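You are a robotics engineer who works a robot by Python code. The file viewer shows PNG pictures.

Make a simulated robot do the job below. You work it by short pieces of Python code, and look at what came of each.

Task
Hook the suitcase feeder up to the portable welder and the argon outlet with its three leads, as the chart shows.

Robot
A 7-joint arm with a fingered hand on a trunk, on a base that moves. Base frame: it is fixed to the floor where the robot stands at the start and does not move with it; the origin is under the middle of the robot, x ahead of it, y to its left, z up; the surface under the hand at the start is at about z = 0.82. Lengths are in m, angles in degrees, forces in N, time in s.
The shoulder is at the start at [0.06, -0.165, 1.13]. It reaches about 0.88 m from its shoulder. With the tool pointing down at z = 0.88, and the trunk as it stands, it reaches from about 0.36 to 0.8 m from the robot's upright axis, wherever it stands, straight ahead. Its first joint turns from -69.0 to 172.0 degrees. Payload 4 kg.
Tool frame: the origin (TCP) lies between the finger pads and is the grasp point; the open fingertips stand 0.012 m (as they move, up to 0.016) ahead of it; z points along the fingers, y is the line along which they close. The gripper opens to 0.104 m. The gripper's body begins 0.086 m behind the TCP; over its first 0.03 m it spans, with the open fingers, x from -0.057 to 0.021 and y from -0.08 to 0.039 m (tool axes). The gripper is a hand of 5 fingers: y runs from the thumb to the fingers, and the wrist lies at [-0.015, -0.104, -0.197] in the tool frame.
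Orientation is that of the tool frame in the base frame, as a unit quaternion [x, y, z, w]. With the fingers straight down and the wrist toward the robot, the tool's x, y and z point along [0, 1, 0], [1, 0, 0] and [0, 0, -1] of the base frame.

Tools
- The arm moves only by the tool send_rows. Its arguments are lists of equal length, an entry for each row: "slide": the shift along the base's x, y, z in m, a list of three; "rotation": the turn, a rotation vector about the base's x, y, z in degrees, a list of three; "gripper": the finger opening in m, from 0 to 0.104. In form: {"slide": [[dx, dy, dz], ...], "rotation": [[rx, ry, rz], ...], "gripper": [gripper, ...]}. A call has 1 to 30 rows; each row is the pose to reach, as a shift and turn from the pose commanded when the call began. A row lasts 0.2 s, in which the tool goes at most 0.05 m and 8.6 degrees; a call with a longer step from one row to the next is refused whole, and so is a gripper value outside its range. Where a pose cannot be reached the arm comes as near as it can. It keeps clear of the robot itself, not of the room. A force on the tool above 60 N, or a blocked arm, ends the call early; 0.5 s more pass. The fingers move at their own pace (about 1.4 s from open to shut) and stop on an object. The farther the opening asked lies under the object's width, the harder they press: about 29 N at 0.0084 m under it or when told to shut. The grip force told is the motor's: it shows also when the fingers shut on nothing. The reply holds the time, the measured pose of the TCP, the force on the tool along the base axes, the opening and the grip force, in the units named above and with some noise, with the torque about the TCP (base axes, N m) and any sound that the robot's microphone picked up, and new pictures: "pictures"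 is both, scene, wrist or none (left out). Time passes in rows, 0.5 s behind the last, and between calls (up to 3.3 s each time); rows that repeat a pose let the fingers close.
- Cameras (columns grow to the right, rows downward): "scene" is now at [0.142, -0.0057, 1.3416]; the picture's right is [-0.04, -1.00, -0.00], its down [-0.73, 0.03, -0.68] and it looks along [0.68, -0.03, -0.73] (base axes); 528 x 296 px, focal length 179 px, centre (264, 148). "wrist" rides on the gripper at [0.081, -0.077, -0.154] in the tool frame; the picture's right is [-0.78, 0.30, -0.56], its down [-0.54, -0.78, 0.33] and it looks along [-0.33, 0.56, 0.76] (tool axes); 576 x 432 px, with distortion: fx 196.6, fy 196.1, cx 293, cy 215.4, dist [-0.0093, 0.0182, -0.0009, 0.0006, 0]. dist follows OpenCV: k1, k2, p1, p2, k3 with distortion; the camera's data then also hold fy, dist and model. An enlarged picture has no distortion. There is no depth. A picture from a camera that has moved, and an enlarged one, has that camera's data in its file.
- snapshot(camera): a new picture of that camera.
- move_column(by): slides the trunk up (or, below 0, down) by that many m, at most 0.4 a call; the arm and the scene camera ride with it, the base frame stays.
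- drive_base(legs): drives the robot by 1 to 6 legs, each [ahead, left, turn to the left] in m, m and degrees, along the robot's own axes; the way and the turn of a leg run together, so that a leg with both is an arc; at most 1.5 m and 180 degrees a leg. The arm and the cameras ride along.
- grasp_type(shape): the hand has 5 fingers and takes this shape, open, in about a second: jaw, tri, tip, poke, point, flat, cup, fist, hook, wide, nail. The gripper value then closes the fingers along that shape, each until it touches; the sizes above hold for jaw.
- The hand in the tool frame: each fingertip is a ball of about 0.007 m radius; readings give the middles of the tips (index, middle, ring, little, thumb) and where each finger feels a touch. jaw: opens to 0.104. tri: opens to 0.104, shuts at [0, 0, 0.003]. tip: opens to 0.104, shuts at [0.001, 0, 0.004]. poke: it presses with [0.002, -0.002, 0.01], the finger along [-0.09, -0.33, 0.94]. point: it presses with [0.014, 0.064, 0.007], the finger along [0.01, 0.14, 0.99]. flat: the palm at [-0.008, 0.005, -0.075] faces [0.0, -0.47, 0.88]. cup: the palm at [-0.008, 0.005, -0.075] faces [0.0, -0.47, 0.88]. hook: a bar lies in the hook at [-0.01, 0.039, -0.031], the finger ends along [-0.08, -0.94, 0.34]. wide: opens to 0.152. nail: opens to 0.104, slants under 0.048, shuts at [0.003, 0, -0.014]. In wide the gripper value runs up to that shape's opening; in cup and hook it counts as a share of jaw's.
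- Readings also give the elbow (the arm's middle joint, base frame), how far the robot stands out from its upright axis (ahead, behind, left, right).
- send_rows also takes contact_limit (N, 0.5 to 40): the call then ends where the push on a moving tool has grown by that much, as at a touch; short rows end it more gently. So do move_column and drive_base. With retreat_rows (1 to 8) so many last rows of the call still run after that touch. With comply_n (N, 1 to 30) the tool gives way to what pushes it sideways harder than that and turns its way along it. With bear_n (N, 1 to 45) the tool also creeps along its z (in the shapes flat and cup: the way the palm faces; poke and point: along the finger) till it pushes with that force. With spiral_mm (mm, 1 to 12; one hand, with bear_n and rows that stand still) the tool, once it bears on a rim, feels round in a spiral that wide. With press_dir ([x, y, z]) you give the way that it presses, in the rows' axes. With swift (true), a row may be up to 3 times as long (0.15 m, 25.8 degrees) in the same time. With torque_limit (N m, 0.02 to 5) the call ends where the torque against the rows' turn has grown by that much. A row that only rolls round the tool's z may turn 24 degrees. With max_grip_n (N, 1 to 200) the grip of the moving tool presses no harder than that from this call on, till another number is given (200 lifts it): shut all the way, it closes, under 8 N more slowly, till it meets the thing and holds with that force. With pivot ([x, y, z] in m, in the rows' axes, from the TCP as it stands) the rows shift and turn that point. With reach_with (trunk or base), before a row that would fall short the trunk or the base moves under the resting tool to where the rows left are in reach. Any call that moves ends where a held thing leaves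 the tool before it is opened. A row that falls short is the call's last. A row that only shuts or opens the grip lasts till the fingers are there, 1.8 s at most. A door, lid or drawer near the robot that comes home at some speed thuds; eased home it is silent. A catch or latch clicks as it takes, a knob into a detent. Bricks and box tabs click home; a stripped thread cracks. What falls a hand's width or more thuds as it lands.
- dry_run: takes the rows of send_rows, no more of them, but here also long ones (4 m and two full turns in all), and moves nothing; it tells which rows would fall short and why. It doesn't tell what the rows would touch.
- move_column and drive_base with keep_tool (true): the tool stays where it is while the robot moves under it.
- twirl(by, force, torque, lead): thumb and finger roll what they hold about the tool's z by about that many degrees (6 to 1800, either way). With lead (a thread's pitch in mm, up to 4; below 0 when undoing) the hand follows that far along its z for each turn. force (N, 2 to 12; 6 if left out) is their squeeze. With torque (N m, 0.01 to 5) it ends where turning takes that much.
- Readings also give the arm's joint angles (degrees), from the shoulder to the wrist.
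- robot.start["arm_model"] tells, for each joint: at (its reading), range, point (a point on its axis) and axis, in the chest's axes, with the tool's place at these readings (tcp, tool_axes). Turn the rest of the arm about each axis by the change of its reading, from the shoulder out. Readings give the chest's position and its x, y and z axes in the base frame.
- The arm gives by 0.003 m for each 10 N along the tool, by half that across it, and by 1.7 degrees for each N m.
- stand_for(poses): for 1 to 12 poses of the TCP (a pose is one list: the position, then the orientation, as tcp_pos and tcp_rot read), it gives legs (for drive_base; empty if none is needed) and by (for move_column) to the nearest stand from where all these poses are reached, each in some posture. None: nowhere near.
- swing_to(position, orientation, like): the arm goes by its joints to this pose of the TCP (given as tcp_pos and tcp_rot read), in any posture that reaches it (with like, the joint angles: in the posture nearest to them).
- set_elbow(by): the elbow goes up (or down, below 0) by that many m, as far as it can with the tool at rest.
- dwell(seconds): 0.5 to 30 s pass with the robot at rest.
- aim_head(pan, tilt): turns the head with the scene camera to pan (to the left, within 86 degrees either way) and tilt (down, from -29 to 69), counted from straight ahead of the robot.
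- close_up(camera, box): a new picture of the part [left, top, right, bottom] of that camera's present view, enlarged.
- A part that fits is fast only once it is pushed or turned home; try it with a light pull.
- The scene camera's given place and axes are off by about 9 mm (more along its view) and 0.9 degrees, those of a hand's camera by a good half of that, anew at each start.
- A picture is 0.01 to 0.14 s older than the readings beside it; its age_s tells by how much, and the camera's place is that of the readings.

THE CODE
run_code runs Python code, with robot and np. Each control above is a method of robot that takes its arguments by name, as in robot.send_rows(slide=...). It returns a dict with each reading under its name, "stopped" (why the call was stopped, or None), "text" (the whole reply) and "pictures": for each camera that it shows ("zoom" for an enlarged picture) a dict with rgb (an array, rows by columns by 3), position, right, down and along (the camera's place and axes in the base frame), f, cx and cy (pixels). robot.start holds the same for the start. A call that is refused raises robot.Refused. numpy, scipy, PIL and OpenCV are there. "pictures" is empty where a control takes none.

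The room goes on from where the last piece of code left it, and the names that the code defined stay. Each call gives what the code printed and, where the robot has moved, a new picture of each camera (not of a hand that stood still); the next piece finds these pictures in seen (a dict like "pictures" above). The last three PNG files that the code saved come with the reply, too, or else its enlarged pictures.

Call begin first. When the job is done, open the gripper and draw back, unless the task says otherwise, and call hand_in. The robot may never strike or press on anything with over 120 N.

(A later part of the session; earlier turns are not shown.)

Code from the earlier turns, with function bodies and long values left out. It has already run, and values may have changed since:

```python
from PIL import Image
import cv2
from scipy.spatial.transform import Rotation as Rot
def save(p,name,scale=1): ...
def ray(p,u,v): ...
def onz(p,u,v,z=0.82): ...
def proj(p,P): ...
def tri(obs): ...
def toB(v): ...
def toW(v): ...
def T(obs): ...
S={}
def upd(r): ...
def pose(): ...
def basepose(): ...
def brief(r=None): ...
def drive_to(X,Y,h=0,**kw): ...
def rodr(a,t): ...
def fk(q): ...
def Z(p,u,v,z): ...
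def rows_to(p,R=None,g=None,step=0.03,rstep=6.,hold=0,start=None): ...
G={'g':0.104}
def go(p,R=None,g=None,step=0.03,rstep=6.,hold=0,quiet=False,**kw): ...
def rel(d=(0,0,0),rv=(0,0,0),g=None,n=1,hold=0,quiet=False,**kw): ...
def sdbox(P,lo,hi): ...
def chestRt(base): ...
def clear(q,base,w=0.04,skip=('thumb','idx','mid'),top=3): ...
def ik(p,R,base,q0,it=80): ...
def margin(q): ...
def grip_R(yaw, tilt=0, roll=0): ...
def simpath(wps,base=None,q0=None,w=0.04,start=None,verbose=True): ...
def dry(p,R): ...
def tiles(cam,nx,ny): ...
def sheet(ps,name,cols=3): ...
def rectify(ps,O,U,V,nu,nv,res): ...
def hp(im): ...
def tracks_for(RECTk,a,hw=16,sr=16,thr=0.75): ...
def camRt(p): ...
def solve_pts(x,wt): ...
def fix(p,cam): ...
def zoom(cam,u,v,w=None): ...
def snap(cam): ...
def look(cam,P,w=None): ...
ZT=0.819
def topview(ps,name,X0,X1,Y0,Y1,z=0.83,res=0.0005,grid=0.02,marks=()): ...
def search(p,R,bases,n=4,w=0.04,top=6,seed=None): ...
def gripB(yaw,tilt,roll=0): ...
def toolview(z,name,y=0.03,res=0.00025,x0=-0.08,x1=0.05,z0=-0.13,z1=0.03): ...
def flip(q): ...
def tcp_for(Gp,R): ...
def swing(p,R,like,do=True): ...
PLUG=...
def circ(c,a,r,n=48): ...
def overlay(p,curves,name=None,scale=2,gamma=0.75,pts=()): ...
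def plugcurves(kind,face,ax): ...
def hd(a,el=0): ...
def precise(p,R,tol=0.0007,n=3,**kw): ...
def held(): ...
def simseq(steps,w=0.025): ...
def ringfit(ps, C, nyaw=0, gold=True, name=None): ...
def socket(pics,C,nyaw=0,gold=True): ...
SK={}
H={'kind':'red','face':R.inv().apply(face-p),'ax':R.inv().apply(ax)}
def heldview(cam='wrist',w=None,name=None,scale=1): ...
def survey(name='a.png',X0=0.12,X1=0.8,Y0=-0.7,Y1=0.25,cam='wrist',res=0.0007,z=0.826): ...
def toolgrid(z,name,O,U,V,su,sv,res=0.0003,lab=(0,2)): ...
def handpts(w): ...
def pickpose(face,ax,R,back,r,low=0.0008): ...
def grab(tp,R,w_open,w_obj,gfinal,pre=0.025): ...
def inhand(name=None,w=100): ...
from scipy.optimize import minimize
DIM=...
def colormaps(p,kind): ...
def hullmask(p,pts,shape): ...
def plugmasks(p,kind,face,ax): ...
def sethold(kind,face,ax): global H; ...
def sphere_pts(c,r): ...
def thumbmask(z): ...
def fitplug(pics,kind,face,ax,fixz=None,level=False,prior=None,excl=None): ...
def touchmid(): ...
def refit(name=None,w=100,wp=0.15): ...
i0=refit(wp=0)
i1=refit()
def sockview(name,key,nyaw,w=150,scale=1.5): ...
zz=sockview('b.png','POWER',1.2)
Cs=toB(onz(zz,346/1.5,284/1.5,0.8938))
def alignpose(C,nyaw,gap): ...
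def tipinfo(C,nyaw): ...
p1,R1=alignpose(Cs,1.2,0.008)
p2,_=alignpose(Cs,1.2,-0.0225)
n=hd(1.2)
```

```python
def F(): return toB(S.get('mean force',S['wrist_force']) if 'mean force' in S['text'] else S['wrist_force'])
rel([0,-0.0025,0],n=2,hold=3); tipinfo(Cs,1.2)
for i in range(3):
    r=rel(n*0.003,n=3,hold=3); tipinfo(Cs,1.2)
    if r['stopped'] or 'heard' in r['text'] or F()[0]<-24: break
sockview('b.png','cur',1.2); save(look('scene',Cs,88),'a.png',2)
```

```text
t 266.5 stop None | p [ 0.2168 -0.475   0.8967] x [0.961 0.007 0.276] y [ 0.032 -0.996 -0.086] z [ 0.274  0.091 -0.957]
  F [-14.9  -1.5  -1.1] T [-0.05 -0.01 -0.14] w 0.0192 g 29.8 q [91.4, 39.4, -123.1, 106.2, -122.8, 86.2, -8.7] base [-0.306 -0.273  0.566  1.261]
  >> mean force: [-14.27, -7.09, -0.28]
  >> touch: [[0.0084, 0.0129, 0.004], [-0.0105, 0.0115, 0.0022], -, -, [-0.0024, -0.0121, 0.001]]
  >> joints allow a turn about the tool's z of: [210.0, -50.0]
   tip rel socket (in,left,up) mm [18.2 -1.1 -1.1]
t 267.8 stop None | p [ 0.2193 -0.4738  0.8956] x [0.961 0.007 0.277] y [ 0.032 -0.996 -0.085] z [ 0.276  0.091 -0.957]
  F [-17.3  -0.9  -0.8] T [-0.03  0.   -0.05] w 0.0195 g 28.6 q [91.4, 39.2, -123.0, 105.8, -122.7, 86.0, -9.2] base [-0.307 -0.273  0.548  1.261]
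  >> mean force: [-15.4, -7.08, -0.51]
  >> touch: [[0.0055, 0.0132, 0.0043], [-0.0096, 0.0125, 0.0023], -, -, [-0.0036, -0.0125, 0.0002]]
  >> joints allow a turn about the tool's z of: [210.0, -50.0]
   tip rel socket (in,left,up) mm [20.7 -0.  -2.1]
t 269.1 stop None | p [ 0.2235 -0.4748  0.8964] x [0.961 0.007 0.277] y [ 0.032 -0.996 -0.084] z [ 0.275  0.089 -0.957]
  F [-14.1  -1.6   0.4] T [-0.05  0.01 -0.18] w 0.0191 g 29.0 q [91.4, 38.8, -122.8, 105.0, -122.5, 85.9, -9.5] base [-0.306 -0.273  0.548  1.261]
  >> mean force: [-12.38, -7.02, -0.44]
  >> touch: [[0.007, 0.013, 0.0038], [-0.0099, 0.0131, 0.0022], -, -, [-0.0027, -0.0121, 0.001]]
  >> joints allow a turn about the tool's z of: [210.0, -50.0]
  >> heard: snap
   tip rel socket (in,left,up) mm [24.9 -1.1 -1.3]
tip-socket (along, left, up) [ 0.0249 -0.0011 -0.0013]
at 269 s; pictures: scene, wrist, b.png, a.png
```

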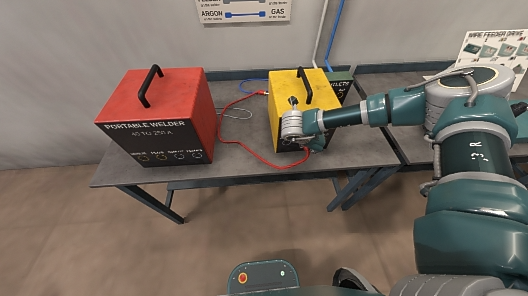

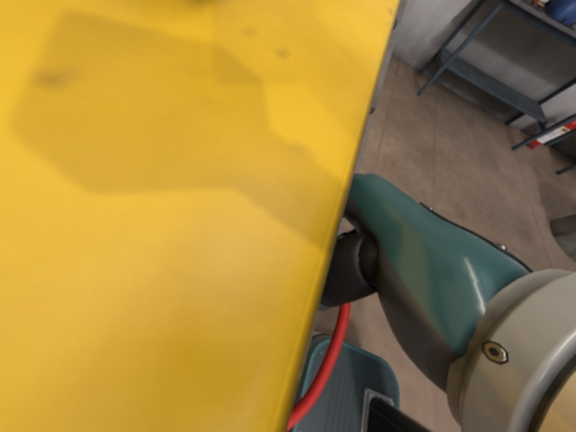

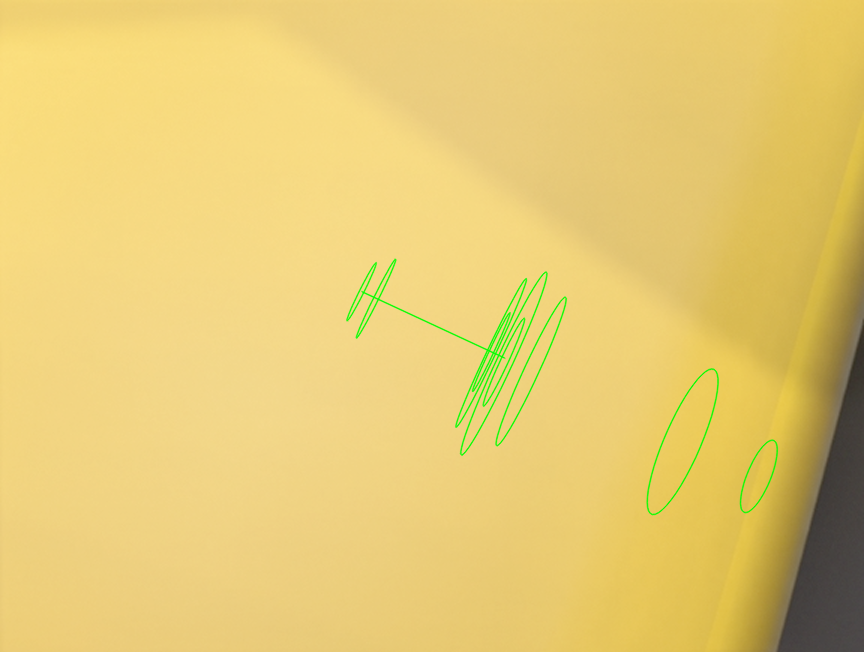

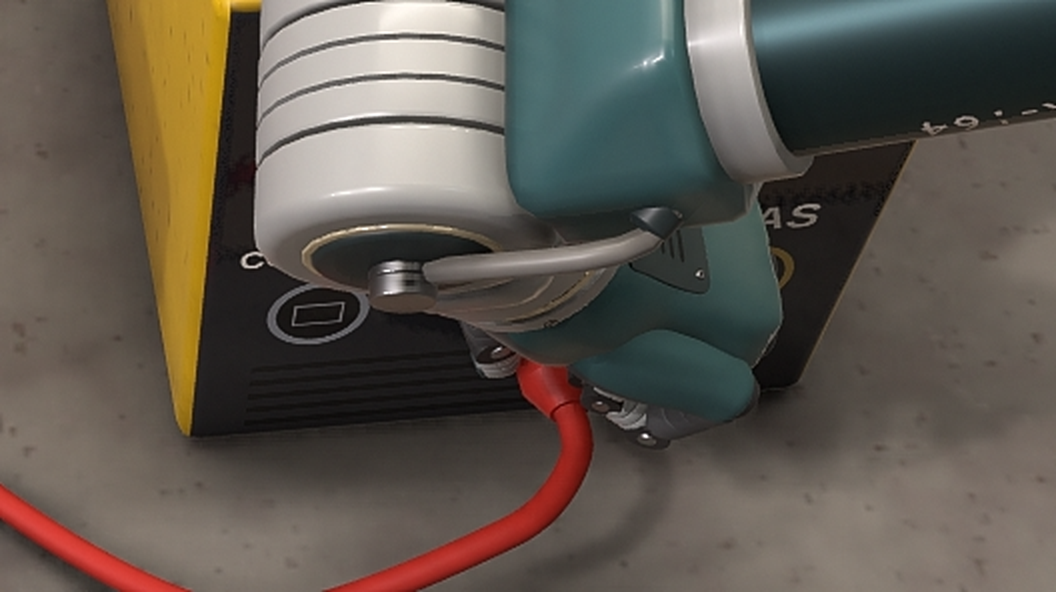

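```python
def brief(r=None):
    p,R=pose(); M=R.as_matrix()
    print('t',S['time_s'],'| p',p,'x',M[:,0].round(3),'z',M[:,2].round(3),'| q',np.round(S['joint angles']).astype(int),'base',np.round(basepose(),3))
    print('  F',F().round(1),'T',toB(S['wrist_torque']).round(2),'w',S['width'],'g',S['grasp_force'])
    known=('time_s','tcp_pos','tcp_rot','wrist_force','wrist_torque','width','grasp_force','shape','fingertips','joint angles','elbow','trunk travel','robot x','stands out','chest ','head pan','mean force','joints allow')
    for l in S['text'].split('\n'):
        if not l.startswith(known): print('  >>',l)
rel(n*0.002,n=2,hold=3); tipinfo(Cs,1.2)
for i in range(5):
    rel(-n*0.003,n=2,hold=3); tipinfo(Cs,1.2)
    if F()[0]>4: break
save(look('scene',Cs,88),'a.png',2)
```

```text
t 270.2 | p [ 0.2243 -0.4741  0.896 ] x [0.962 0.009 0.273] z [ 0.271  0.088 -0.958] | q [  91   39 -123  105 -122   86  -10] base [-0.307 -0.273  0.548  1.261]
  F [-15.9  -2.    1.2] T [-0.01 -0.02 -0.15] w 0.0191 g 29.1
  >> touch: [[0.0066, 0.0123, 0.0037], [-0.0097, 0.0135, 0.002], -, -, [-0.0016, -0.0126, 0.001]]
   tip rel socket (in,left,up) mm [25.7 -0.3 -1.9]
t 271.3 | p [ 0.2241 -0.4742  0.8961] x [0.961 0.009 0.277] z [ 0.276  0.091 -0.957] | q [  91   39 -123  105 -123   86  -10] base [-0.304 -0.273  0.566  1.262]
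  F [-13.3  -1.7  -0.3] T [ 0.    0.01 -0.09] w 0.0191 g 28.6
  >> touch: [[0.0068, 0.0133, 0.0042], [-0.0095, 0.0118, 0.0025], -, -, [-0.0025, -0.0122, 0.0014]]
   tip rel socket (in,left,up) mm [25.5 -0.4 -1.6]
t 272.4 | p [ 0.2238 -0.4742  0.8956] x [0.96  0.009 0.281] z [ 0.279  0.089 -0.956] | q [  91   39 -123  106 -123   86   -9] base [-0.303 -0.273  0.566  1.263]
  F [-6.8 -1.8  0.4] T [-0.04 -0.   -0.08] w 0.019 g 28.8
  >> touch: [[0.0068, 0.0138, 0.0034], [-0.0091, 0.0119, 0.0014], -, -, [-0.002, -0.0118, 0.0011]]
   tip rel socket (in,left,up) mm [25.2 -0.4 -1.9]
t 273.5 | p [ 0.2229 -0.4745  0.8964] x [0.959 0.013 0.283] z [ 0.281  0.091 -0.955] | q [  91   39 -123  106 -124   86   -8] base [-0.302 -0.273  0.572  1.262]
  F [-1.8 -1.8 -0.7] T [-0.05  0.01 -0.03] w 0.019 g 29.0
  >> touch: [[0.0064, 0.0129, 0.0045], [-0.0092, 0.0124, 0.0013], -, -, [-0.0018, -0.0123, 0.0018]]
   tip rel socket (in,left,up) mm [24.3 -0.5 -1. ]
t 274.6 | p [ 0.2214 -0.4744  0.8969] x [0.957 0.013 0.29 ] z [ 0.287  0.092 -0.953] | q [  92   40 -123  107 -124   86   -8] base [-0.301 -0.274  0.579  1.262]
  F [ 2.8  0.4 -1.7] T [-0.06 -0.03  0.02] w 0.0189 g 29.2
  >> touch: [[0.0077, 0.0131, 0.004], [-0.0085, 0.012, 0.0017], -, -, [-0.0005, -0.0121, 0.0022]]
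   tip rel socket (in,left,up) mm [22.8 -0.4 -0.3]
t 275.7 | p [ 0.2217 -0.4745  0.8969] x [0.957 0.013 0.29 ] z [ 0.287  0.092 -0.953] | q [  92   40 -123  107 -124   86   -8] base [-0.3   -0.274  0.566  1.263]
  F [ 6.3  0.1 -3.5] T [-0.04 -0.03 -0.02] w 0.0186 g 29.1
  >> touch: [[0.0088, 0.0132, 0.0042], [-0.0091, 0.0113, 0.0024], -, -, [-0.0001, -0.0117, 0.0013]]
   tip rel socket (in,left,up) mm [23.1 -0.5 -0.3]
at 276 s; pictures: scene, wrist, a.png
```

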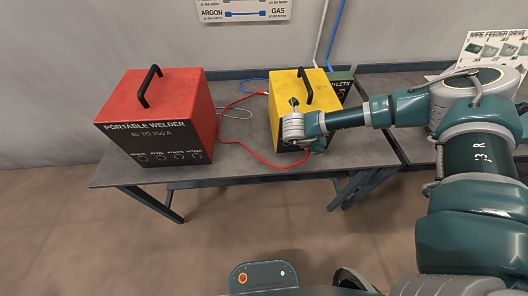

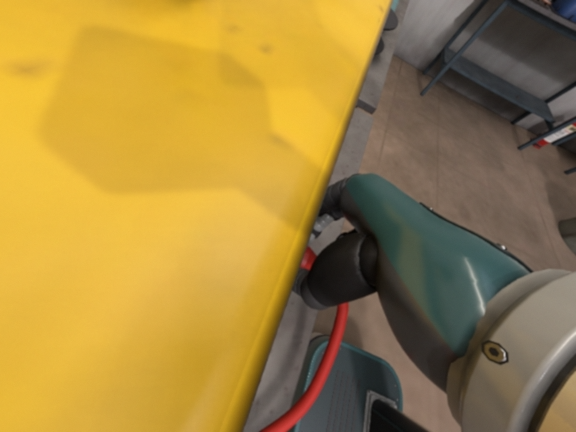

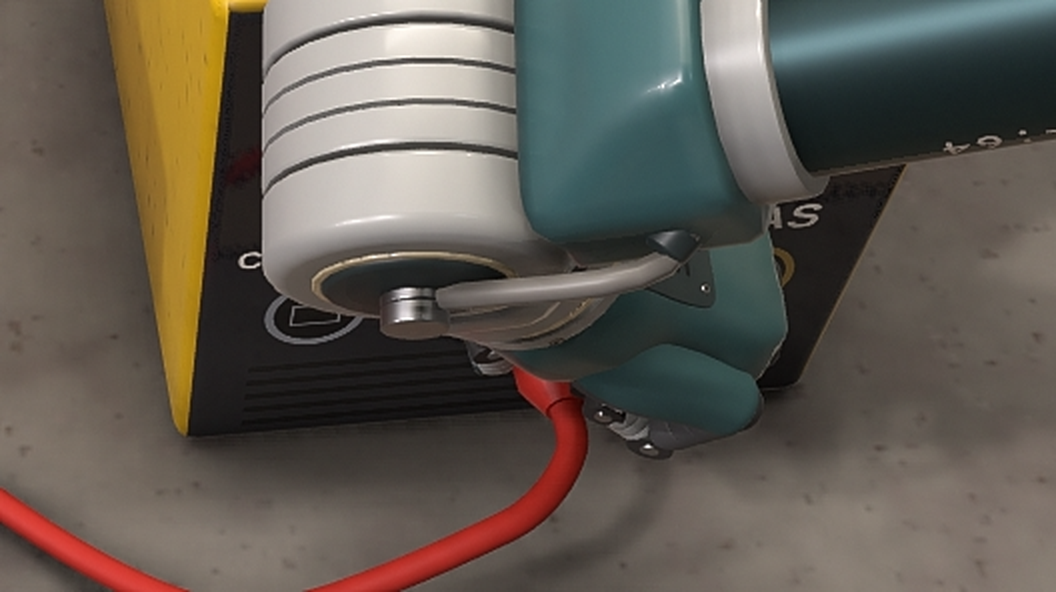

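```python
rel(n*0.006,n=3,hold=1)
rel(g=0.042,hold=2)
rel([-0.012,0,0.04],n=4,quiet=True)
go([0.15,-0.43,1.0],grip_R(0,25,0),quiet=True)
zw=look('wrist',SK['POWER'],120); zs=look('scene',SK['POWER'],88)
n=hd(1.2)
overlay(zw,plugcurves('red',SK['POWER'],n),'a.png',1.5); overlay(zs,plugcurves('red',SK['POWER'],n),'b.png',2);
```

```text
t 276.6 | p [ 0.2207 -0.4747  0.8967] x [0.96  0.007 0.281] z [ 0.279  0.09  -0.956] | q [  91   39 -123  106 -123   86   -9] base [-0.303 -0.273  0.523  1.261]
  F [-2.6 -0.1 -2.3] T [-0.    0.02 -0.08] w 0.0184 g 28.7
  >> touch: [[0.0094, 0.0133, 0.0037], [-0.0063, 0.012, 0.0027], -, -, [-0.0015, -0.0115, 0.0009]]
t 278.4 | p [ 0.2222 -0.4741  0.8971] x [0.959 0.011 0.284] z [ 0.282  0.092 -0.955] | q [  92   39 -123  106 -124   86   -9] base [-0.302 -0.273  0.561  1.262]
  F [-0.9 -0.1 -0.3] T [ 0.   -0.02  0.02] w 0.0427 g 0.1
at 281 s; pictures: scene, wrist, a.png, b.png
```

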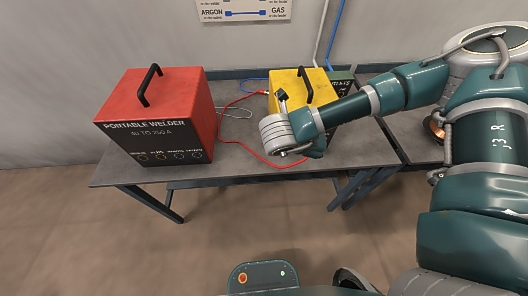

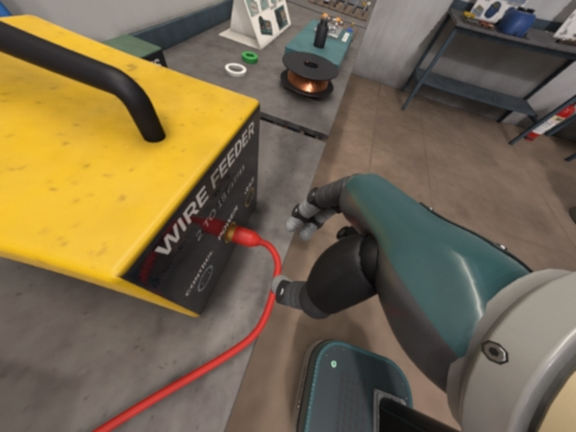

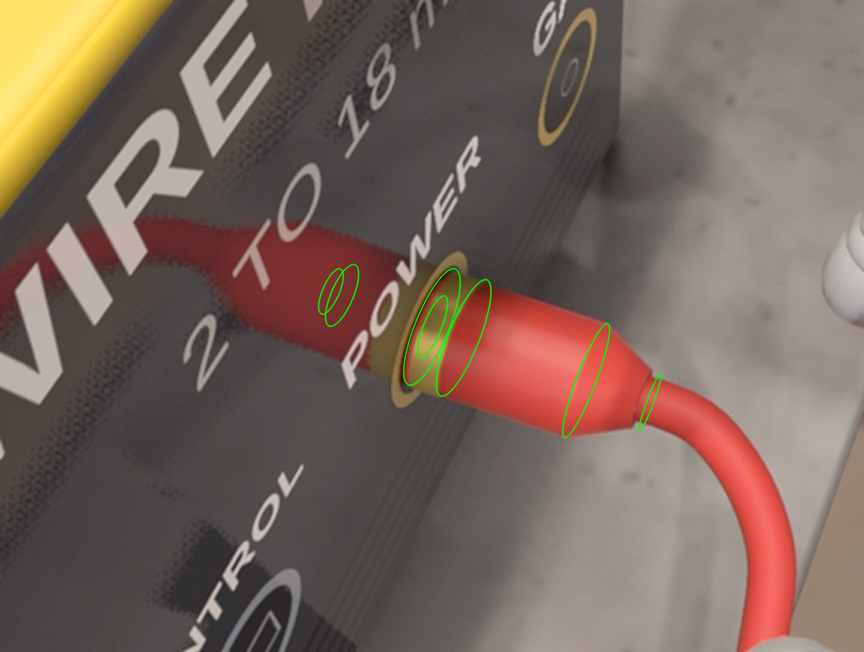

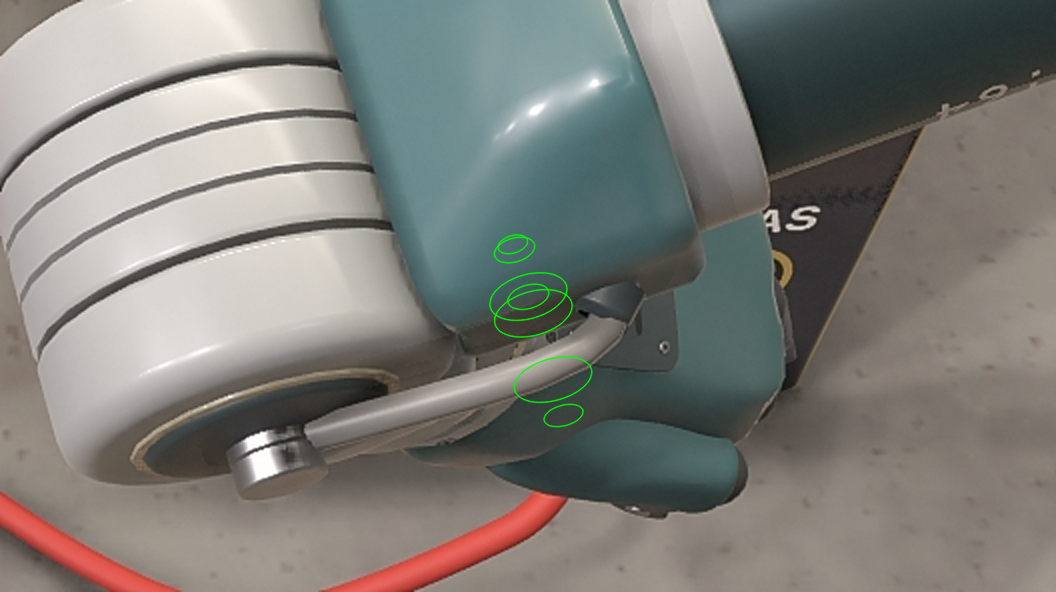

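```python
go([0.15,-0.35,1.2],grip_R(20,15,0),quiet=True)
upd(robot.move_column(by=0.08))
go([0.25,-0.3,1.25],grip_R(70,0,0),quiet=True); brief()
drive_to(-0.03,-0.12); go([0.6,-0.28,1.13],grip_R(70,-5),hold=1)
upd(robot.aim_head(pan=0,tilt=55))
tw=survey(X0=0.3,X1=0.8,Y0=-0.6,Y1=0.15)
```

```text
t 287.6 | p [ 0.2509 -0.2989  1.251 ] x [ 0.339  0.941 -0.006] z [-0.007 -0.003 -1.   ] | q [ 124   26 -113  105  -99   80  -82] base [-0.301 -0.272  0.561  1.341]
  F [-0.5 -0.4  0.1] T [ 0.03 -0.   -0.01] w 0.0427 g 0.0
t 292.5 | p [ 0.5999 -0.2797  1.1302] x [ 0.339  0.937 -0.089] z [-0.028 -0.085 -0.996] | q [ 113   35 -124   95 -113   66  -94] base [-0.035 -0.122  0.913  1.341]
  F [-0.5 -0.9  0. ] T [ 0.01 -0.01  0.02] w 0.0427 g 0.0
at 294 s; pictures: scene, wrist, a.png
```

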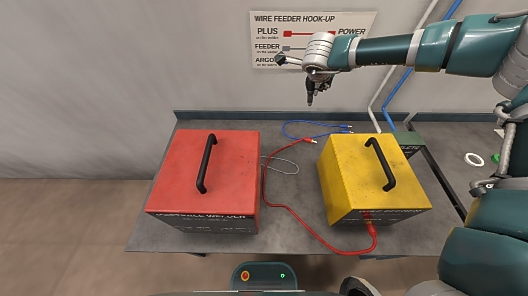

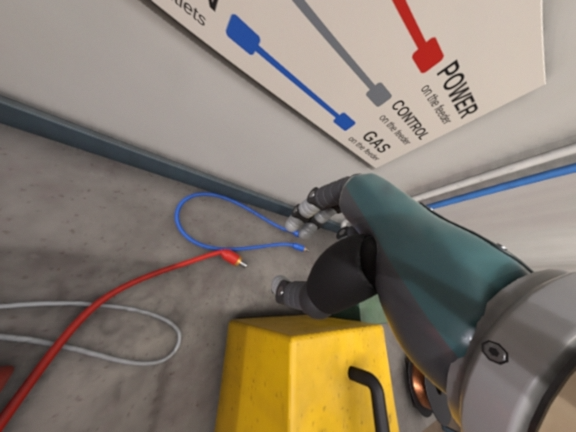

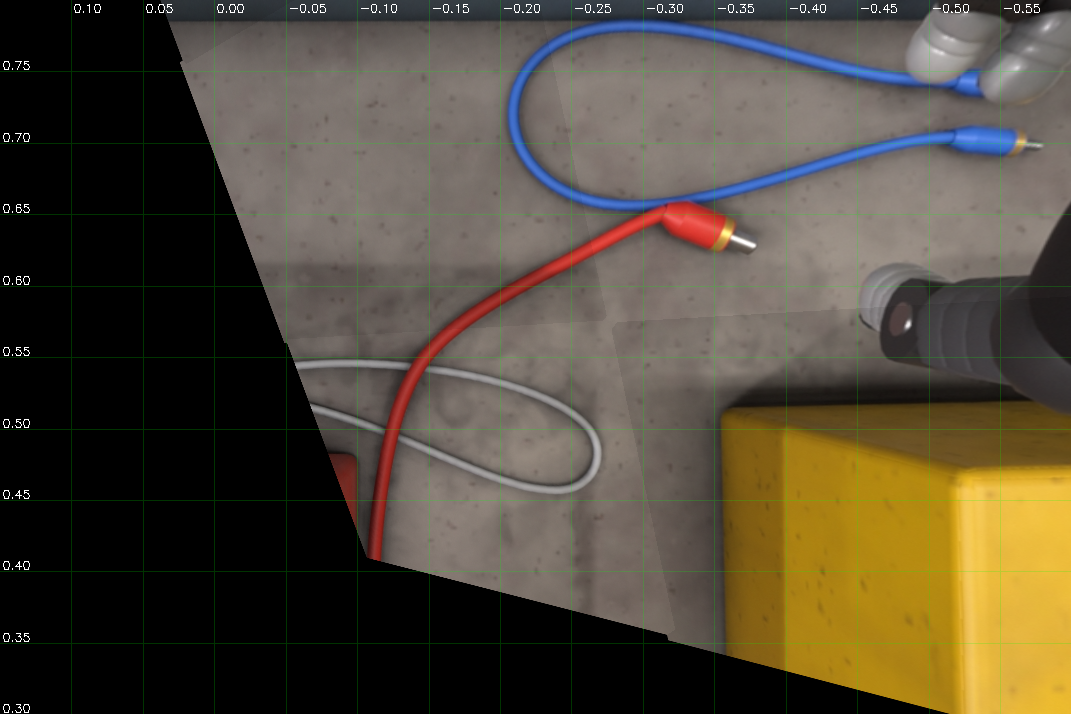

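```python
upd(robot.grasp_type(shape='tip')); G['g']=0.104
RP=grip_R(118,-14); pp=np.array([0.6165,-0.246,ZT+0.0125])
simseq([('go',pp+[0,0,0.2],RP),('go',pp,RP),('go',[0.52,-0.225,0.85],grip_R(128,-14))])
go(pp+[0,0,0.2],RP,g=0.03,quiet=True)
go(pp+[0,0,0.04],RP,step=0.015,hold=1)
zw=look('wrist',pp,140)
topview([zw],'a.png',0.55,0.69,-0.36,-0.18,0.824,0.00025,marks=[pp])
```

```text
[ 0.6165 -0.246   1.0315] err 0.0000 margin 16 worst (0.094, 'welder', 'cam') q [ 103.   34. -131.   89. -122.   33. -131.] [(0.094, 'welder', 'cam'), (0.111, 'feeder', 'thumb')]
[ 0.6165 -0.246   0.8315] err 0.0000 margin 16 worst (0.016, 'feeder', 'fore') q [  75.   25. -126.   65. -146.   23. -117.] [(0.016, 'feeder', 'fore'), (0.034, 'bench', 'idx2')]
[ 0.52  -0.225  0.85 ] err 0.0000 margin 1 worst (0.015, 'feeder', 'fore') q [  75.   37. -123.   91. -163.   32. -113.] [(0.018, 'feeder', 'fore'), (0.053, 'bench', 'idx2')]
t 300.4 | p [ 0.615  -0.2433  0.8696] x [-0.463  0.855 -0.234] z [ 0.112 -0.206 -0.972] | q [  78   30 -121   73 -143   28 -124] base [-0.035 -0.122  0.913  1.34 ]
  F [ 0.3 -0.9 -0.1] T [-0.04  0.01  0.02] w 0.0296 g 0.0
at 300 s; pictures: scene, wrist, a.png
```

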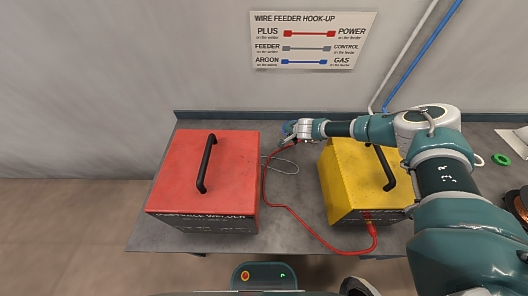

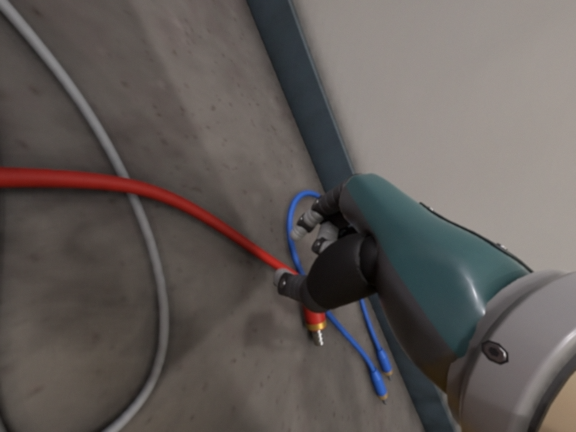

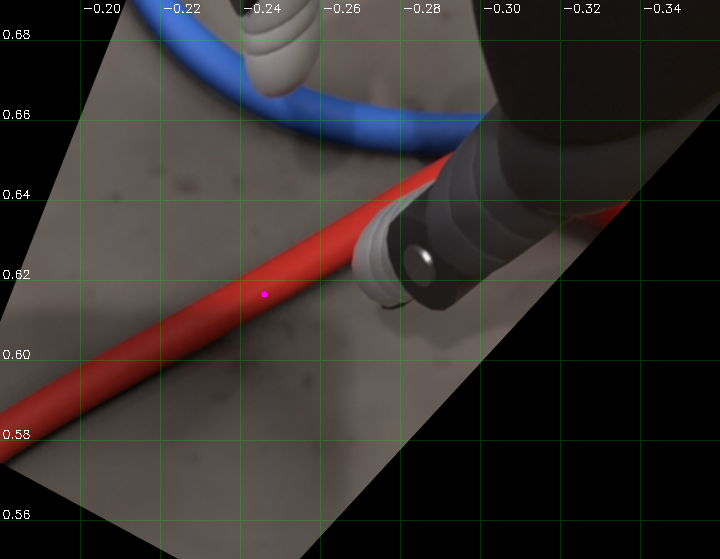

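```python
upd(robot.set_elbow(by=0.04)); brief(); print(clear(S['joint angles'],basepose()))
pp=np.array([0.619,-0.2445,ZT+0.0125])
simseq([('go',pp,RP),('go',[0.52,-0.225,0.85],grip_R(124,-14))])
go(pp+[0,0,0.003],RP,step=0.005,contact_limit=3,hold=1); print(clear(S['joint angles'],basepose()))
rel(g=0.016,hold=1,quiet=True)
rel([0,0,-0.004],n=4,contact_limit=2)
rel(g=0.002,hold=4)
save(inhand(),'a.png',1.5)
```

```text
t 301.4 | p [ 0.6155 -0.2432  0.8701] x [-0.461  0.855 -0.236] z [ 0.113 -0.207 -0.972] | q [  87   24 -139   74 -148   22 -103] base [-0.034 -0.12   0.913  1.338]
  F [ 0.1  0.2 -0.2] T [-0.02  0.01  0.04] w 0.0296 g 0.0
[(0.043, 'feeder', 'wrist'), (0.057, 'welder', 'cam'), (0.077, 'bench', 'idx2')]
[ 0.619  -0.2445  0.8315] err 0.0000 margin 9 worst (0.023, 'feeder', 'fore') q [  80.   21. -137.   65. -150.   20. -102.] [(0.023, 'feeder', 'fore'), (0.034, 'bench', 'idx2')]
[ 0.52  -0.225  0.85 ] err 0.0012 margin 1 worst (0.023, 'feeder', 'fore') q [  76.   36. -124.   92. -163.   36. -109.] [(0.023, 'feeder', 'fore'), (0.052, 'welder', 'cam')]
t 303.4 | p [ 0.6181 -0.247   0.8336] x [-0.453  0.858 -0.244] z [ 0.117 -0.214 -0.97 ] | q [  75   26 -126   66 -147   24 -116] base [-0.035 -0.123  0.908  1.341]
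  F [ 0.1 -0.3 -0.4] T [-0.02 -0.02 -0.01] w 0.0296 g 0.1
[(0.018, 'feeder', 'fore'), (0.041, 'bench', 'idx2'), (0.06, 'welder', 'cam')]
t 306.2 | p [ 0.6188 -0.2471  0.8328] x [-0.453  0.858 -0.244] z [ 0.117 -0.214 -0.97 ] | q [  73   27 -121   66 -147   25 -121] base [-0.034 -0.121  0.908  1.342]
  F [-0.2 -0.7  2.5] T [-0.01 -0.02  0.01] w 0.0158 g 0.2
  >> touch: [[0.0025, 0.0156, 0.012], -, -, -, [0.0025, -0.0185, 0.0124]]
t 307.7 | p [ 0.6181 -0.2447  0.8345] x [-0.454  0.857 -0.244] z [ 0.119 -0.213 -0.97 ] | q [  73   27 -121   66 -146   25 -121] base [-0.037 -0.122  0.913  1.342]
  F [0.1 0.2 4.2] T [0.04 0.04 0.  ] w 0.0 g 28.6
at 308 s; pictures: scene, wrist, a.png
```

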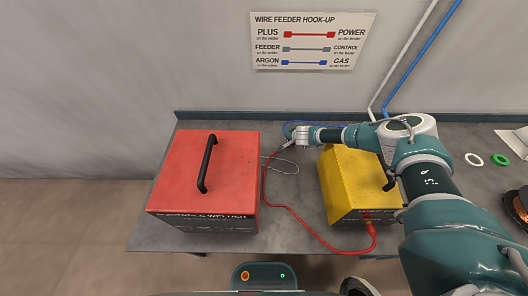

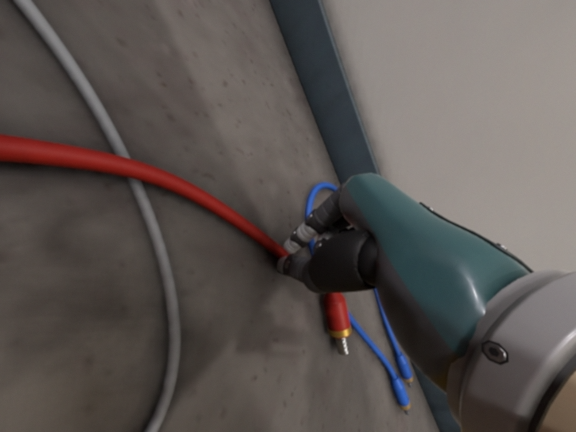

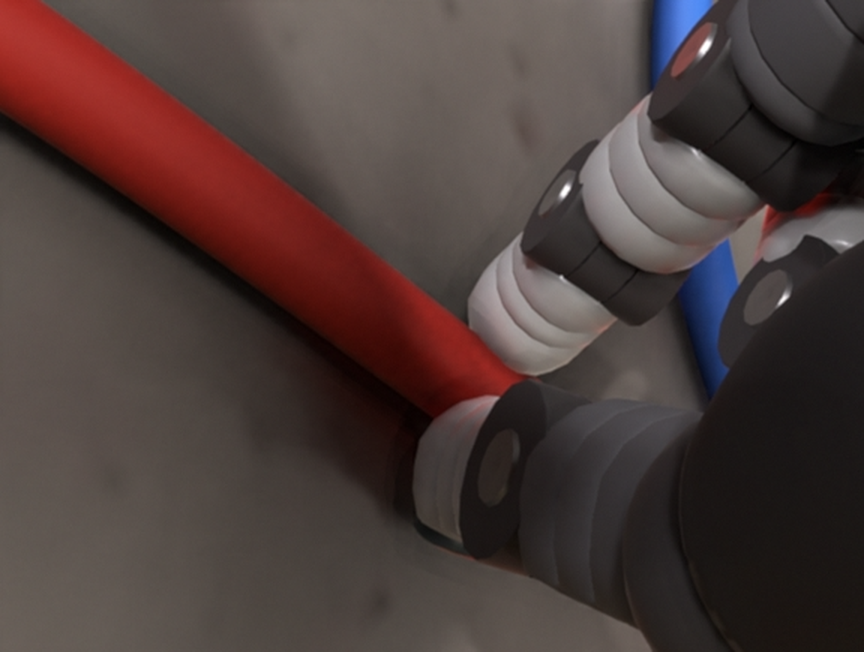

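```python
print(S['fingertips'])
rel([0,0,0.015],n=3,hold=2); print(S['fingertips'])
save(inhand(),'a.png',1.5)
```

```text
[[0.001, 0.0086, 0.0052], [-0.009, -0.0039, -0.0521], [-0.0249, -0.0072, -0.059], [-0.0362, -0.0081, -0.0659], [-0.0009, -0.0109, 0.0035]]
t 309.0 | p [ 0.6173 -0.2456  0.8478] x [-0.454  0.856 -0.247] z [ 0.117 -0.217 -0.969] | q [  75   28 -121   69 -146   27 -121] base [-0.036 -0.121  0.908  1.343]
  F [ 0.2 -0.4 -0.2] T [-0.   -0.03  0.  ] w 0.0 g 28.9
[[0.001, 0.0086, 0.0052], [-0.0092, -0.0018, -0.0592], [-0.0253, -0.0052, -0.0659], [-0.0369, -0.0054, -0.0721], [-0.0009, -0.0109, 0.0035]]
at 309 s; pictures: scene, wrist, a.png
```

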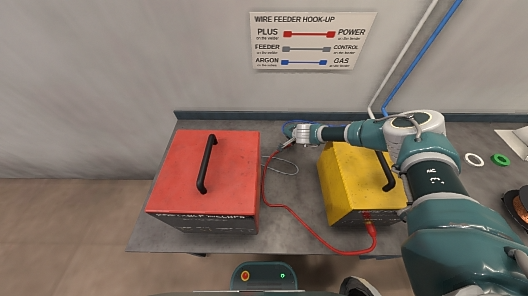

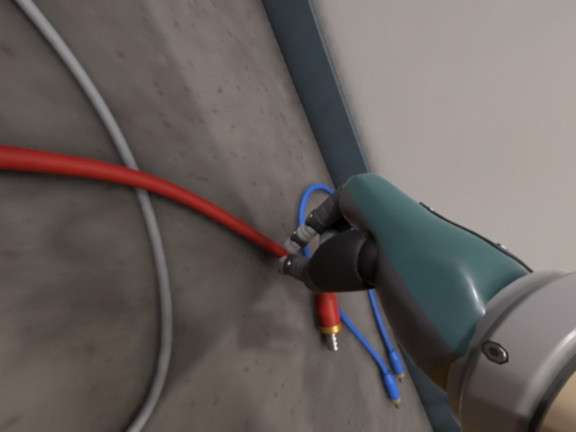

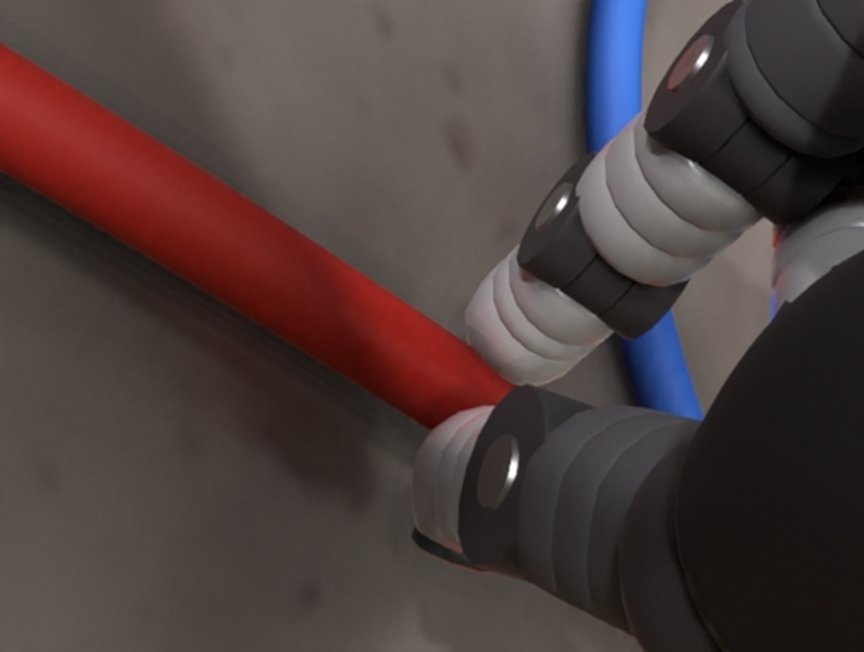

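```python
go([0.57,-0.225,0.852],grip_R(120,-14),step=0.01,contact_limit=6); print(clear(S['joint angles'],basepose()))
go([0.515,-0.235,0.852],grip_R(122,-12),step=0.01,contact_limit=6); print(clear(S['joint angles'],basepose()))
save(look('scene',[0.5,-0.22,0.83],176),'a.png',2)
```

```text
t 311.7 | p [ 0.5716 -0.2275  0.8509] x [-0.482  0.842 -0.244] z [ 0.126 -0.209 -0.97 ] | q [  73   32 -118   81 -155   34 -116] base [-0.036 -0.121  0.908  1.343]
  F [ 0.7  0.1 -0.3] T [-0.01  0.   -0.02] w 0.0 g 28.4
[(0.031, 'feeder', 'fore'), (0.044, 'welder', 'cam'), (0.058, 'bench', 'idx2')]
t 314.5 | p [ 0.5144 -0.2325  0.853 ] x [-0.524  0.827 -0.202] z [ 0.105 -0.172 -0.979] | q [  72   40 -117   93 -161   36 -114] base [-0.037 -0.122  0.908  1.342]
  F [ 0.9 -0.6 -0.4] T [-0.   -0.01  0.  ] w 0.0 g 28.7
[(0.017, 'feeder', 'fore'), (0.046, 'fhandle', 'fore'), (0.059, 'welder', 'cam')]
at 315 s; pictures: scene, wrist, a.png
```

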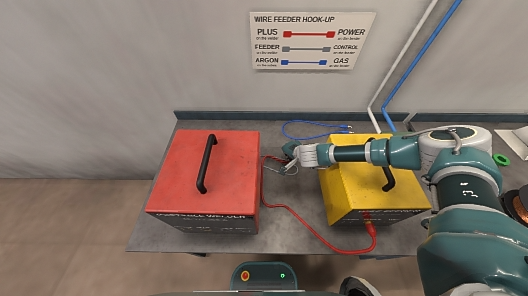

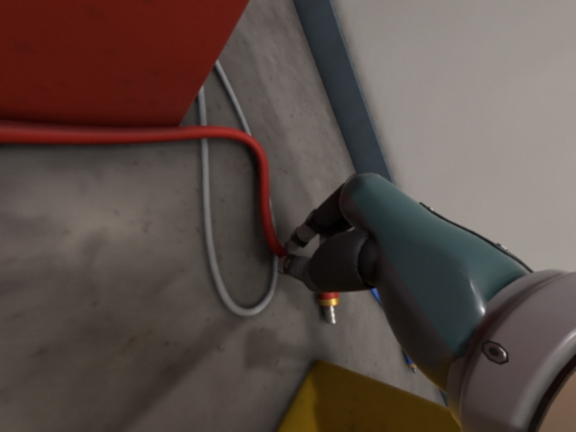

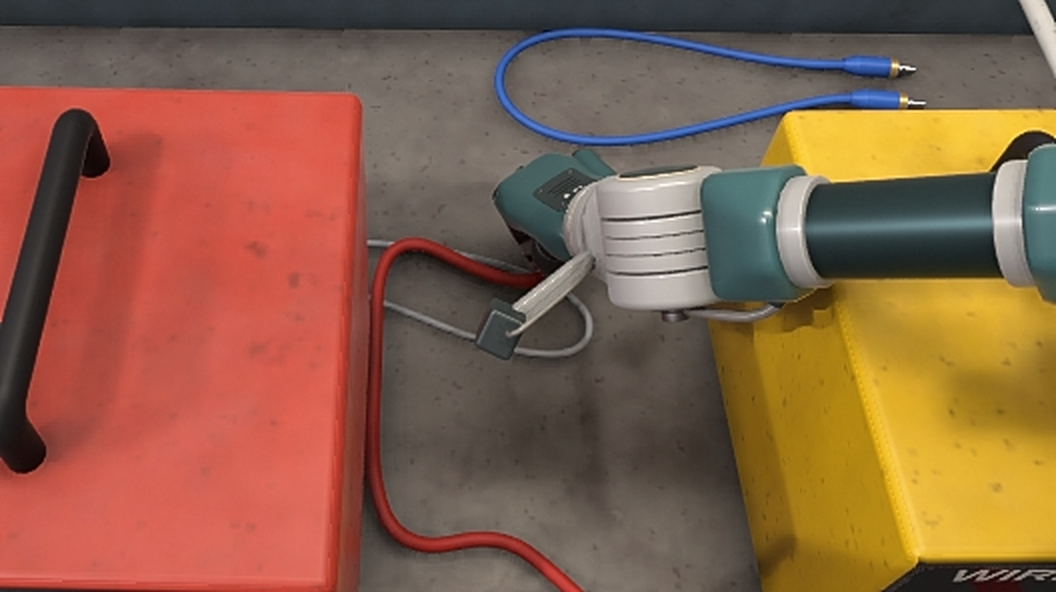

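```python
rel([0,0,-0.012],n=3,contact_limit=3,quiet=True)
rel(g=0.025,hold=2,quiet=True)
rel([0.02,0,0.1],n=6,quiet=True)
go([0.56,-0.25,1.1],grip_R(70,0),quiet=True); brief()
upd(robot.grasp_type(shape='tri')); G['g']=0.104
tw=survey(X0=0.3,X1=0.8,Y0=-0.5,Y1=0.1,res=0.0006)
```

```text
t 321.4 | p [ 0.5598 -0.2509  1.0983] x [0.344 0.939 0.002] z [-0.009  0.005 -1.   ] | q [  97   42 -106  104 -125   76  -89] base [-0.035 -0.121  0.908  1.338]
  F [-0.9 -0.5 -0.2] T [ 0.02 -0.01 -0.01] w 0.0268 g 0.0
at 323 s; pictures: scene, wrist, a.png
```

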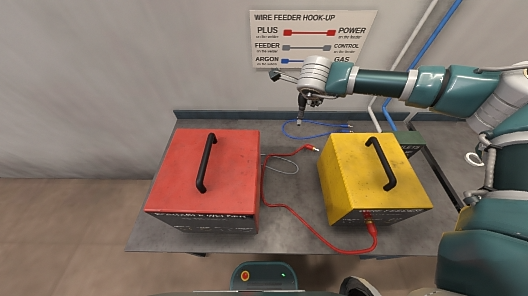

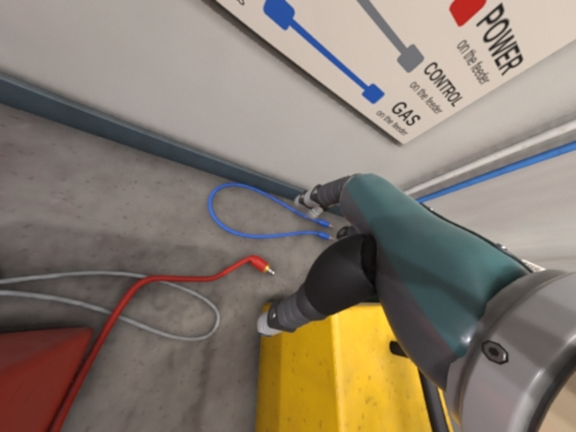

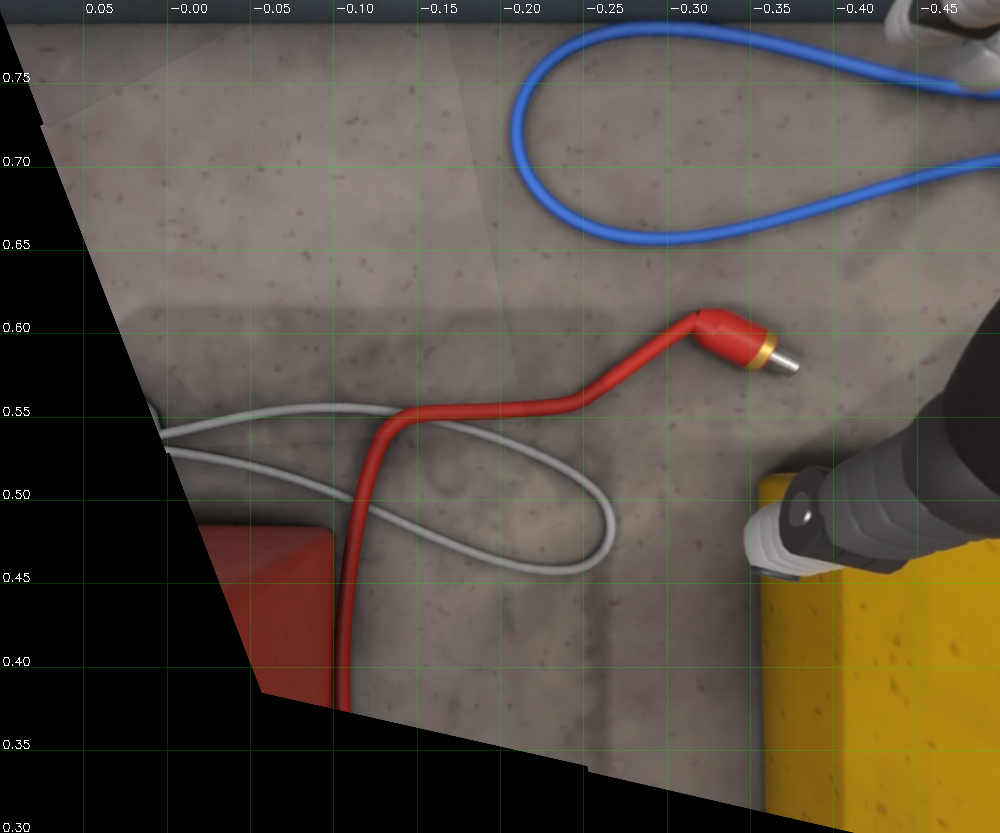

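```python
zw=look('wrist',[0.59,-0.35,0.8315],96)
face,ax=fitplug([zw],'red',[0.588,-0.359,0.8315],hd(-119),fixz=0.8315,level=True)
overlay(zw,plugcurves('red',face,ax),'b.png',1.5)
h=np.degrees(np.arctan2(ax[1],ax[0])); RN=grip_R(h,13,0); tp=pickpose(face,ax,RN,0.0215,0.0125,low=0.001); print(tp)
search(tp,RN,[(X,Y,hh,z) for X in(0.0,0.04) for Y in(-0.3,-0.2,-0.1) for hh in (30,60) for z in (1.15,1.25)],seed=[100,40,-120,60,-60,100,80],n=2,top=14)
```

```text
fit face [ 0.5876 -0.3555  0.8315] heading -115.6 elev 0.0 loss 5.35
tip heights [0.0124 0.0085 0.012 ]
[ 0.5972 -0.3355  0.8334]
22 (0.0, -0.2, 30, 1.25) [  76.   48. -117.   43.  -49.   93.   46.] [(0.028, 'wall', 'wrist'), (0.033, 'feeder', 'fore'), (0.034, 'bench', 'ring'), (0.04, 'fhandle', 'fore')]
29 (0.04, -0.3, 30, 1.25) [  78.   45. -115.   58.  -49.   86.   61.] [(0.028, 'wall', 'wrist'), (0.034, 'bench', 'ring'), (0.039, 'fhandle', 'fore'), (0.046, 'feeder', 'idx2')]
28 (0.04, -0.2, 30, 1.25) [  79.   56. -119.   60.  -51.   87.   53.] [(0.028, 'wall', 'wrist'), (0.034, 'bench', 'ring'), (0.044, 'fhandle', 'fore'), (0.046, 'feeder', 'idx2')]
28 (0.04, -0.2, 30, 1.25) [  78.   56. -117.   60.  -52.   87.   53.] [(0.028, 'wall', 'wrist'), (0.034, 'bench', 'ring'), (0.041, 'fhandle', 'fore'), (0.046, 'feeder', 'idx2')]
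25 (0.04, -0.1, 30, 1.25) [  79.   63. -122.   56.  -52.   89.   41.] [(0.028, 'wall', 'wrist'), (0.034, 'bench', 'ring'), (0.046, 'feeder', 'idx2'), (0.066, 'fhandle', 'fore')]
23 (0.04, -0.1, 30, 1.25) [  73.   64. -111.   56.  -58.   92.   43.] [(0.028, 'wall', 'wrist'), (0.034, 'bench', 'ring'), (0.04, 'feeder', 'fore'), (0.055, 'fhandle', 'fore')]
19 (0.0, -0.1, 30, 1.25) [  74.   54. -119.   37.  -49.   96.   34.] [(0.028, 'wall', 'wrist'), (0.031, 'feeder', 'fore'), (0.034, 'bench', 'ring'), (0.079, 'fhandle', 'fore')]
22 (0.0, -0.3, 30, 1.25) [  76.   38. -114.   40.  -48.   93.   53.] [(0.018, 'fhandle', 'fore'), (0.028, 'wall', 'wrist'), (0.03, 'feeder', 'fore'), (0.034, 'bench', 'ring')]
18 (0.0, -0.3, 60, 1.25) [  81.   80. -129.   60.  -38.   82.   49.] [(0.028, 'wall', 'wrist'), (0.034, 'bench', 'ring'), (0.046, 'feeder', 'idx2'), (0.067, 'fhandle', 'fore')]
16 (0.0, -0.2, 30, 1.25) [  81.   46. -131.   43.  -39.   90.   43.] [(0.028, 'wall', 'wrist'), (0.034, 'bench', 'ring'), (0.042, 'feeder', 'fore'), (0.055, 'fhandle', 'fore')]
16 (0.04, -0.3, 60, 1.25) [  86.   86. -131.   73.  -44.   77.   56.] [(0.028, 'wall', 'wrist'), (0.034, 'bench', 'ring'), (0.047, 'feeder', 'idx2'), (0.08, 'fhandle', 'fore')]
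17 (0.04, -0.1, 30, 1.15) [  99.   70. -129.   67.  -55.   98.   49.] [(0.016, 'fhandle', 'upper'), (0.017, 'feeder', 'fore'), (0.028, 'wall', 'wrist'), (0.034, 'bench', 'ring')]
14 (0.0, -0.1, 30, 1.25) [  78.   52. -133.   37.  -40.   94.   32.] [(0.028, 'wall', 'wrist'), (0.034, 'bench', 'ring'), (0.04, 'feeder', 'fore'), (0.091, 'fhandle', 'fore')]
20 (0.04, -0.2, 30, 1.15) [  93.   63. -119.   71.  -53.   95.   61.] [(-0.004, 'fhandle', 'upper'), (0.021, 'feeder', 'fore'), (0.028, 'wall', 'wrist'), (0.034, 'bench', 'ring')]
44
at 323 s; pictures: b.png
```

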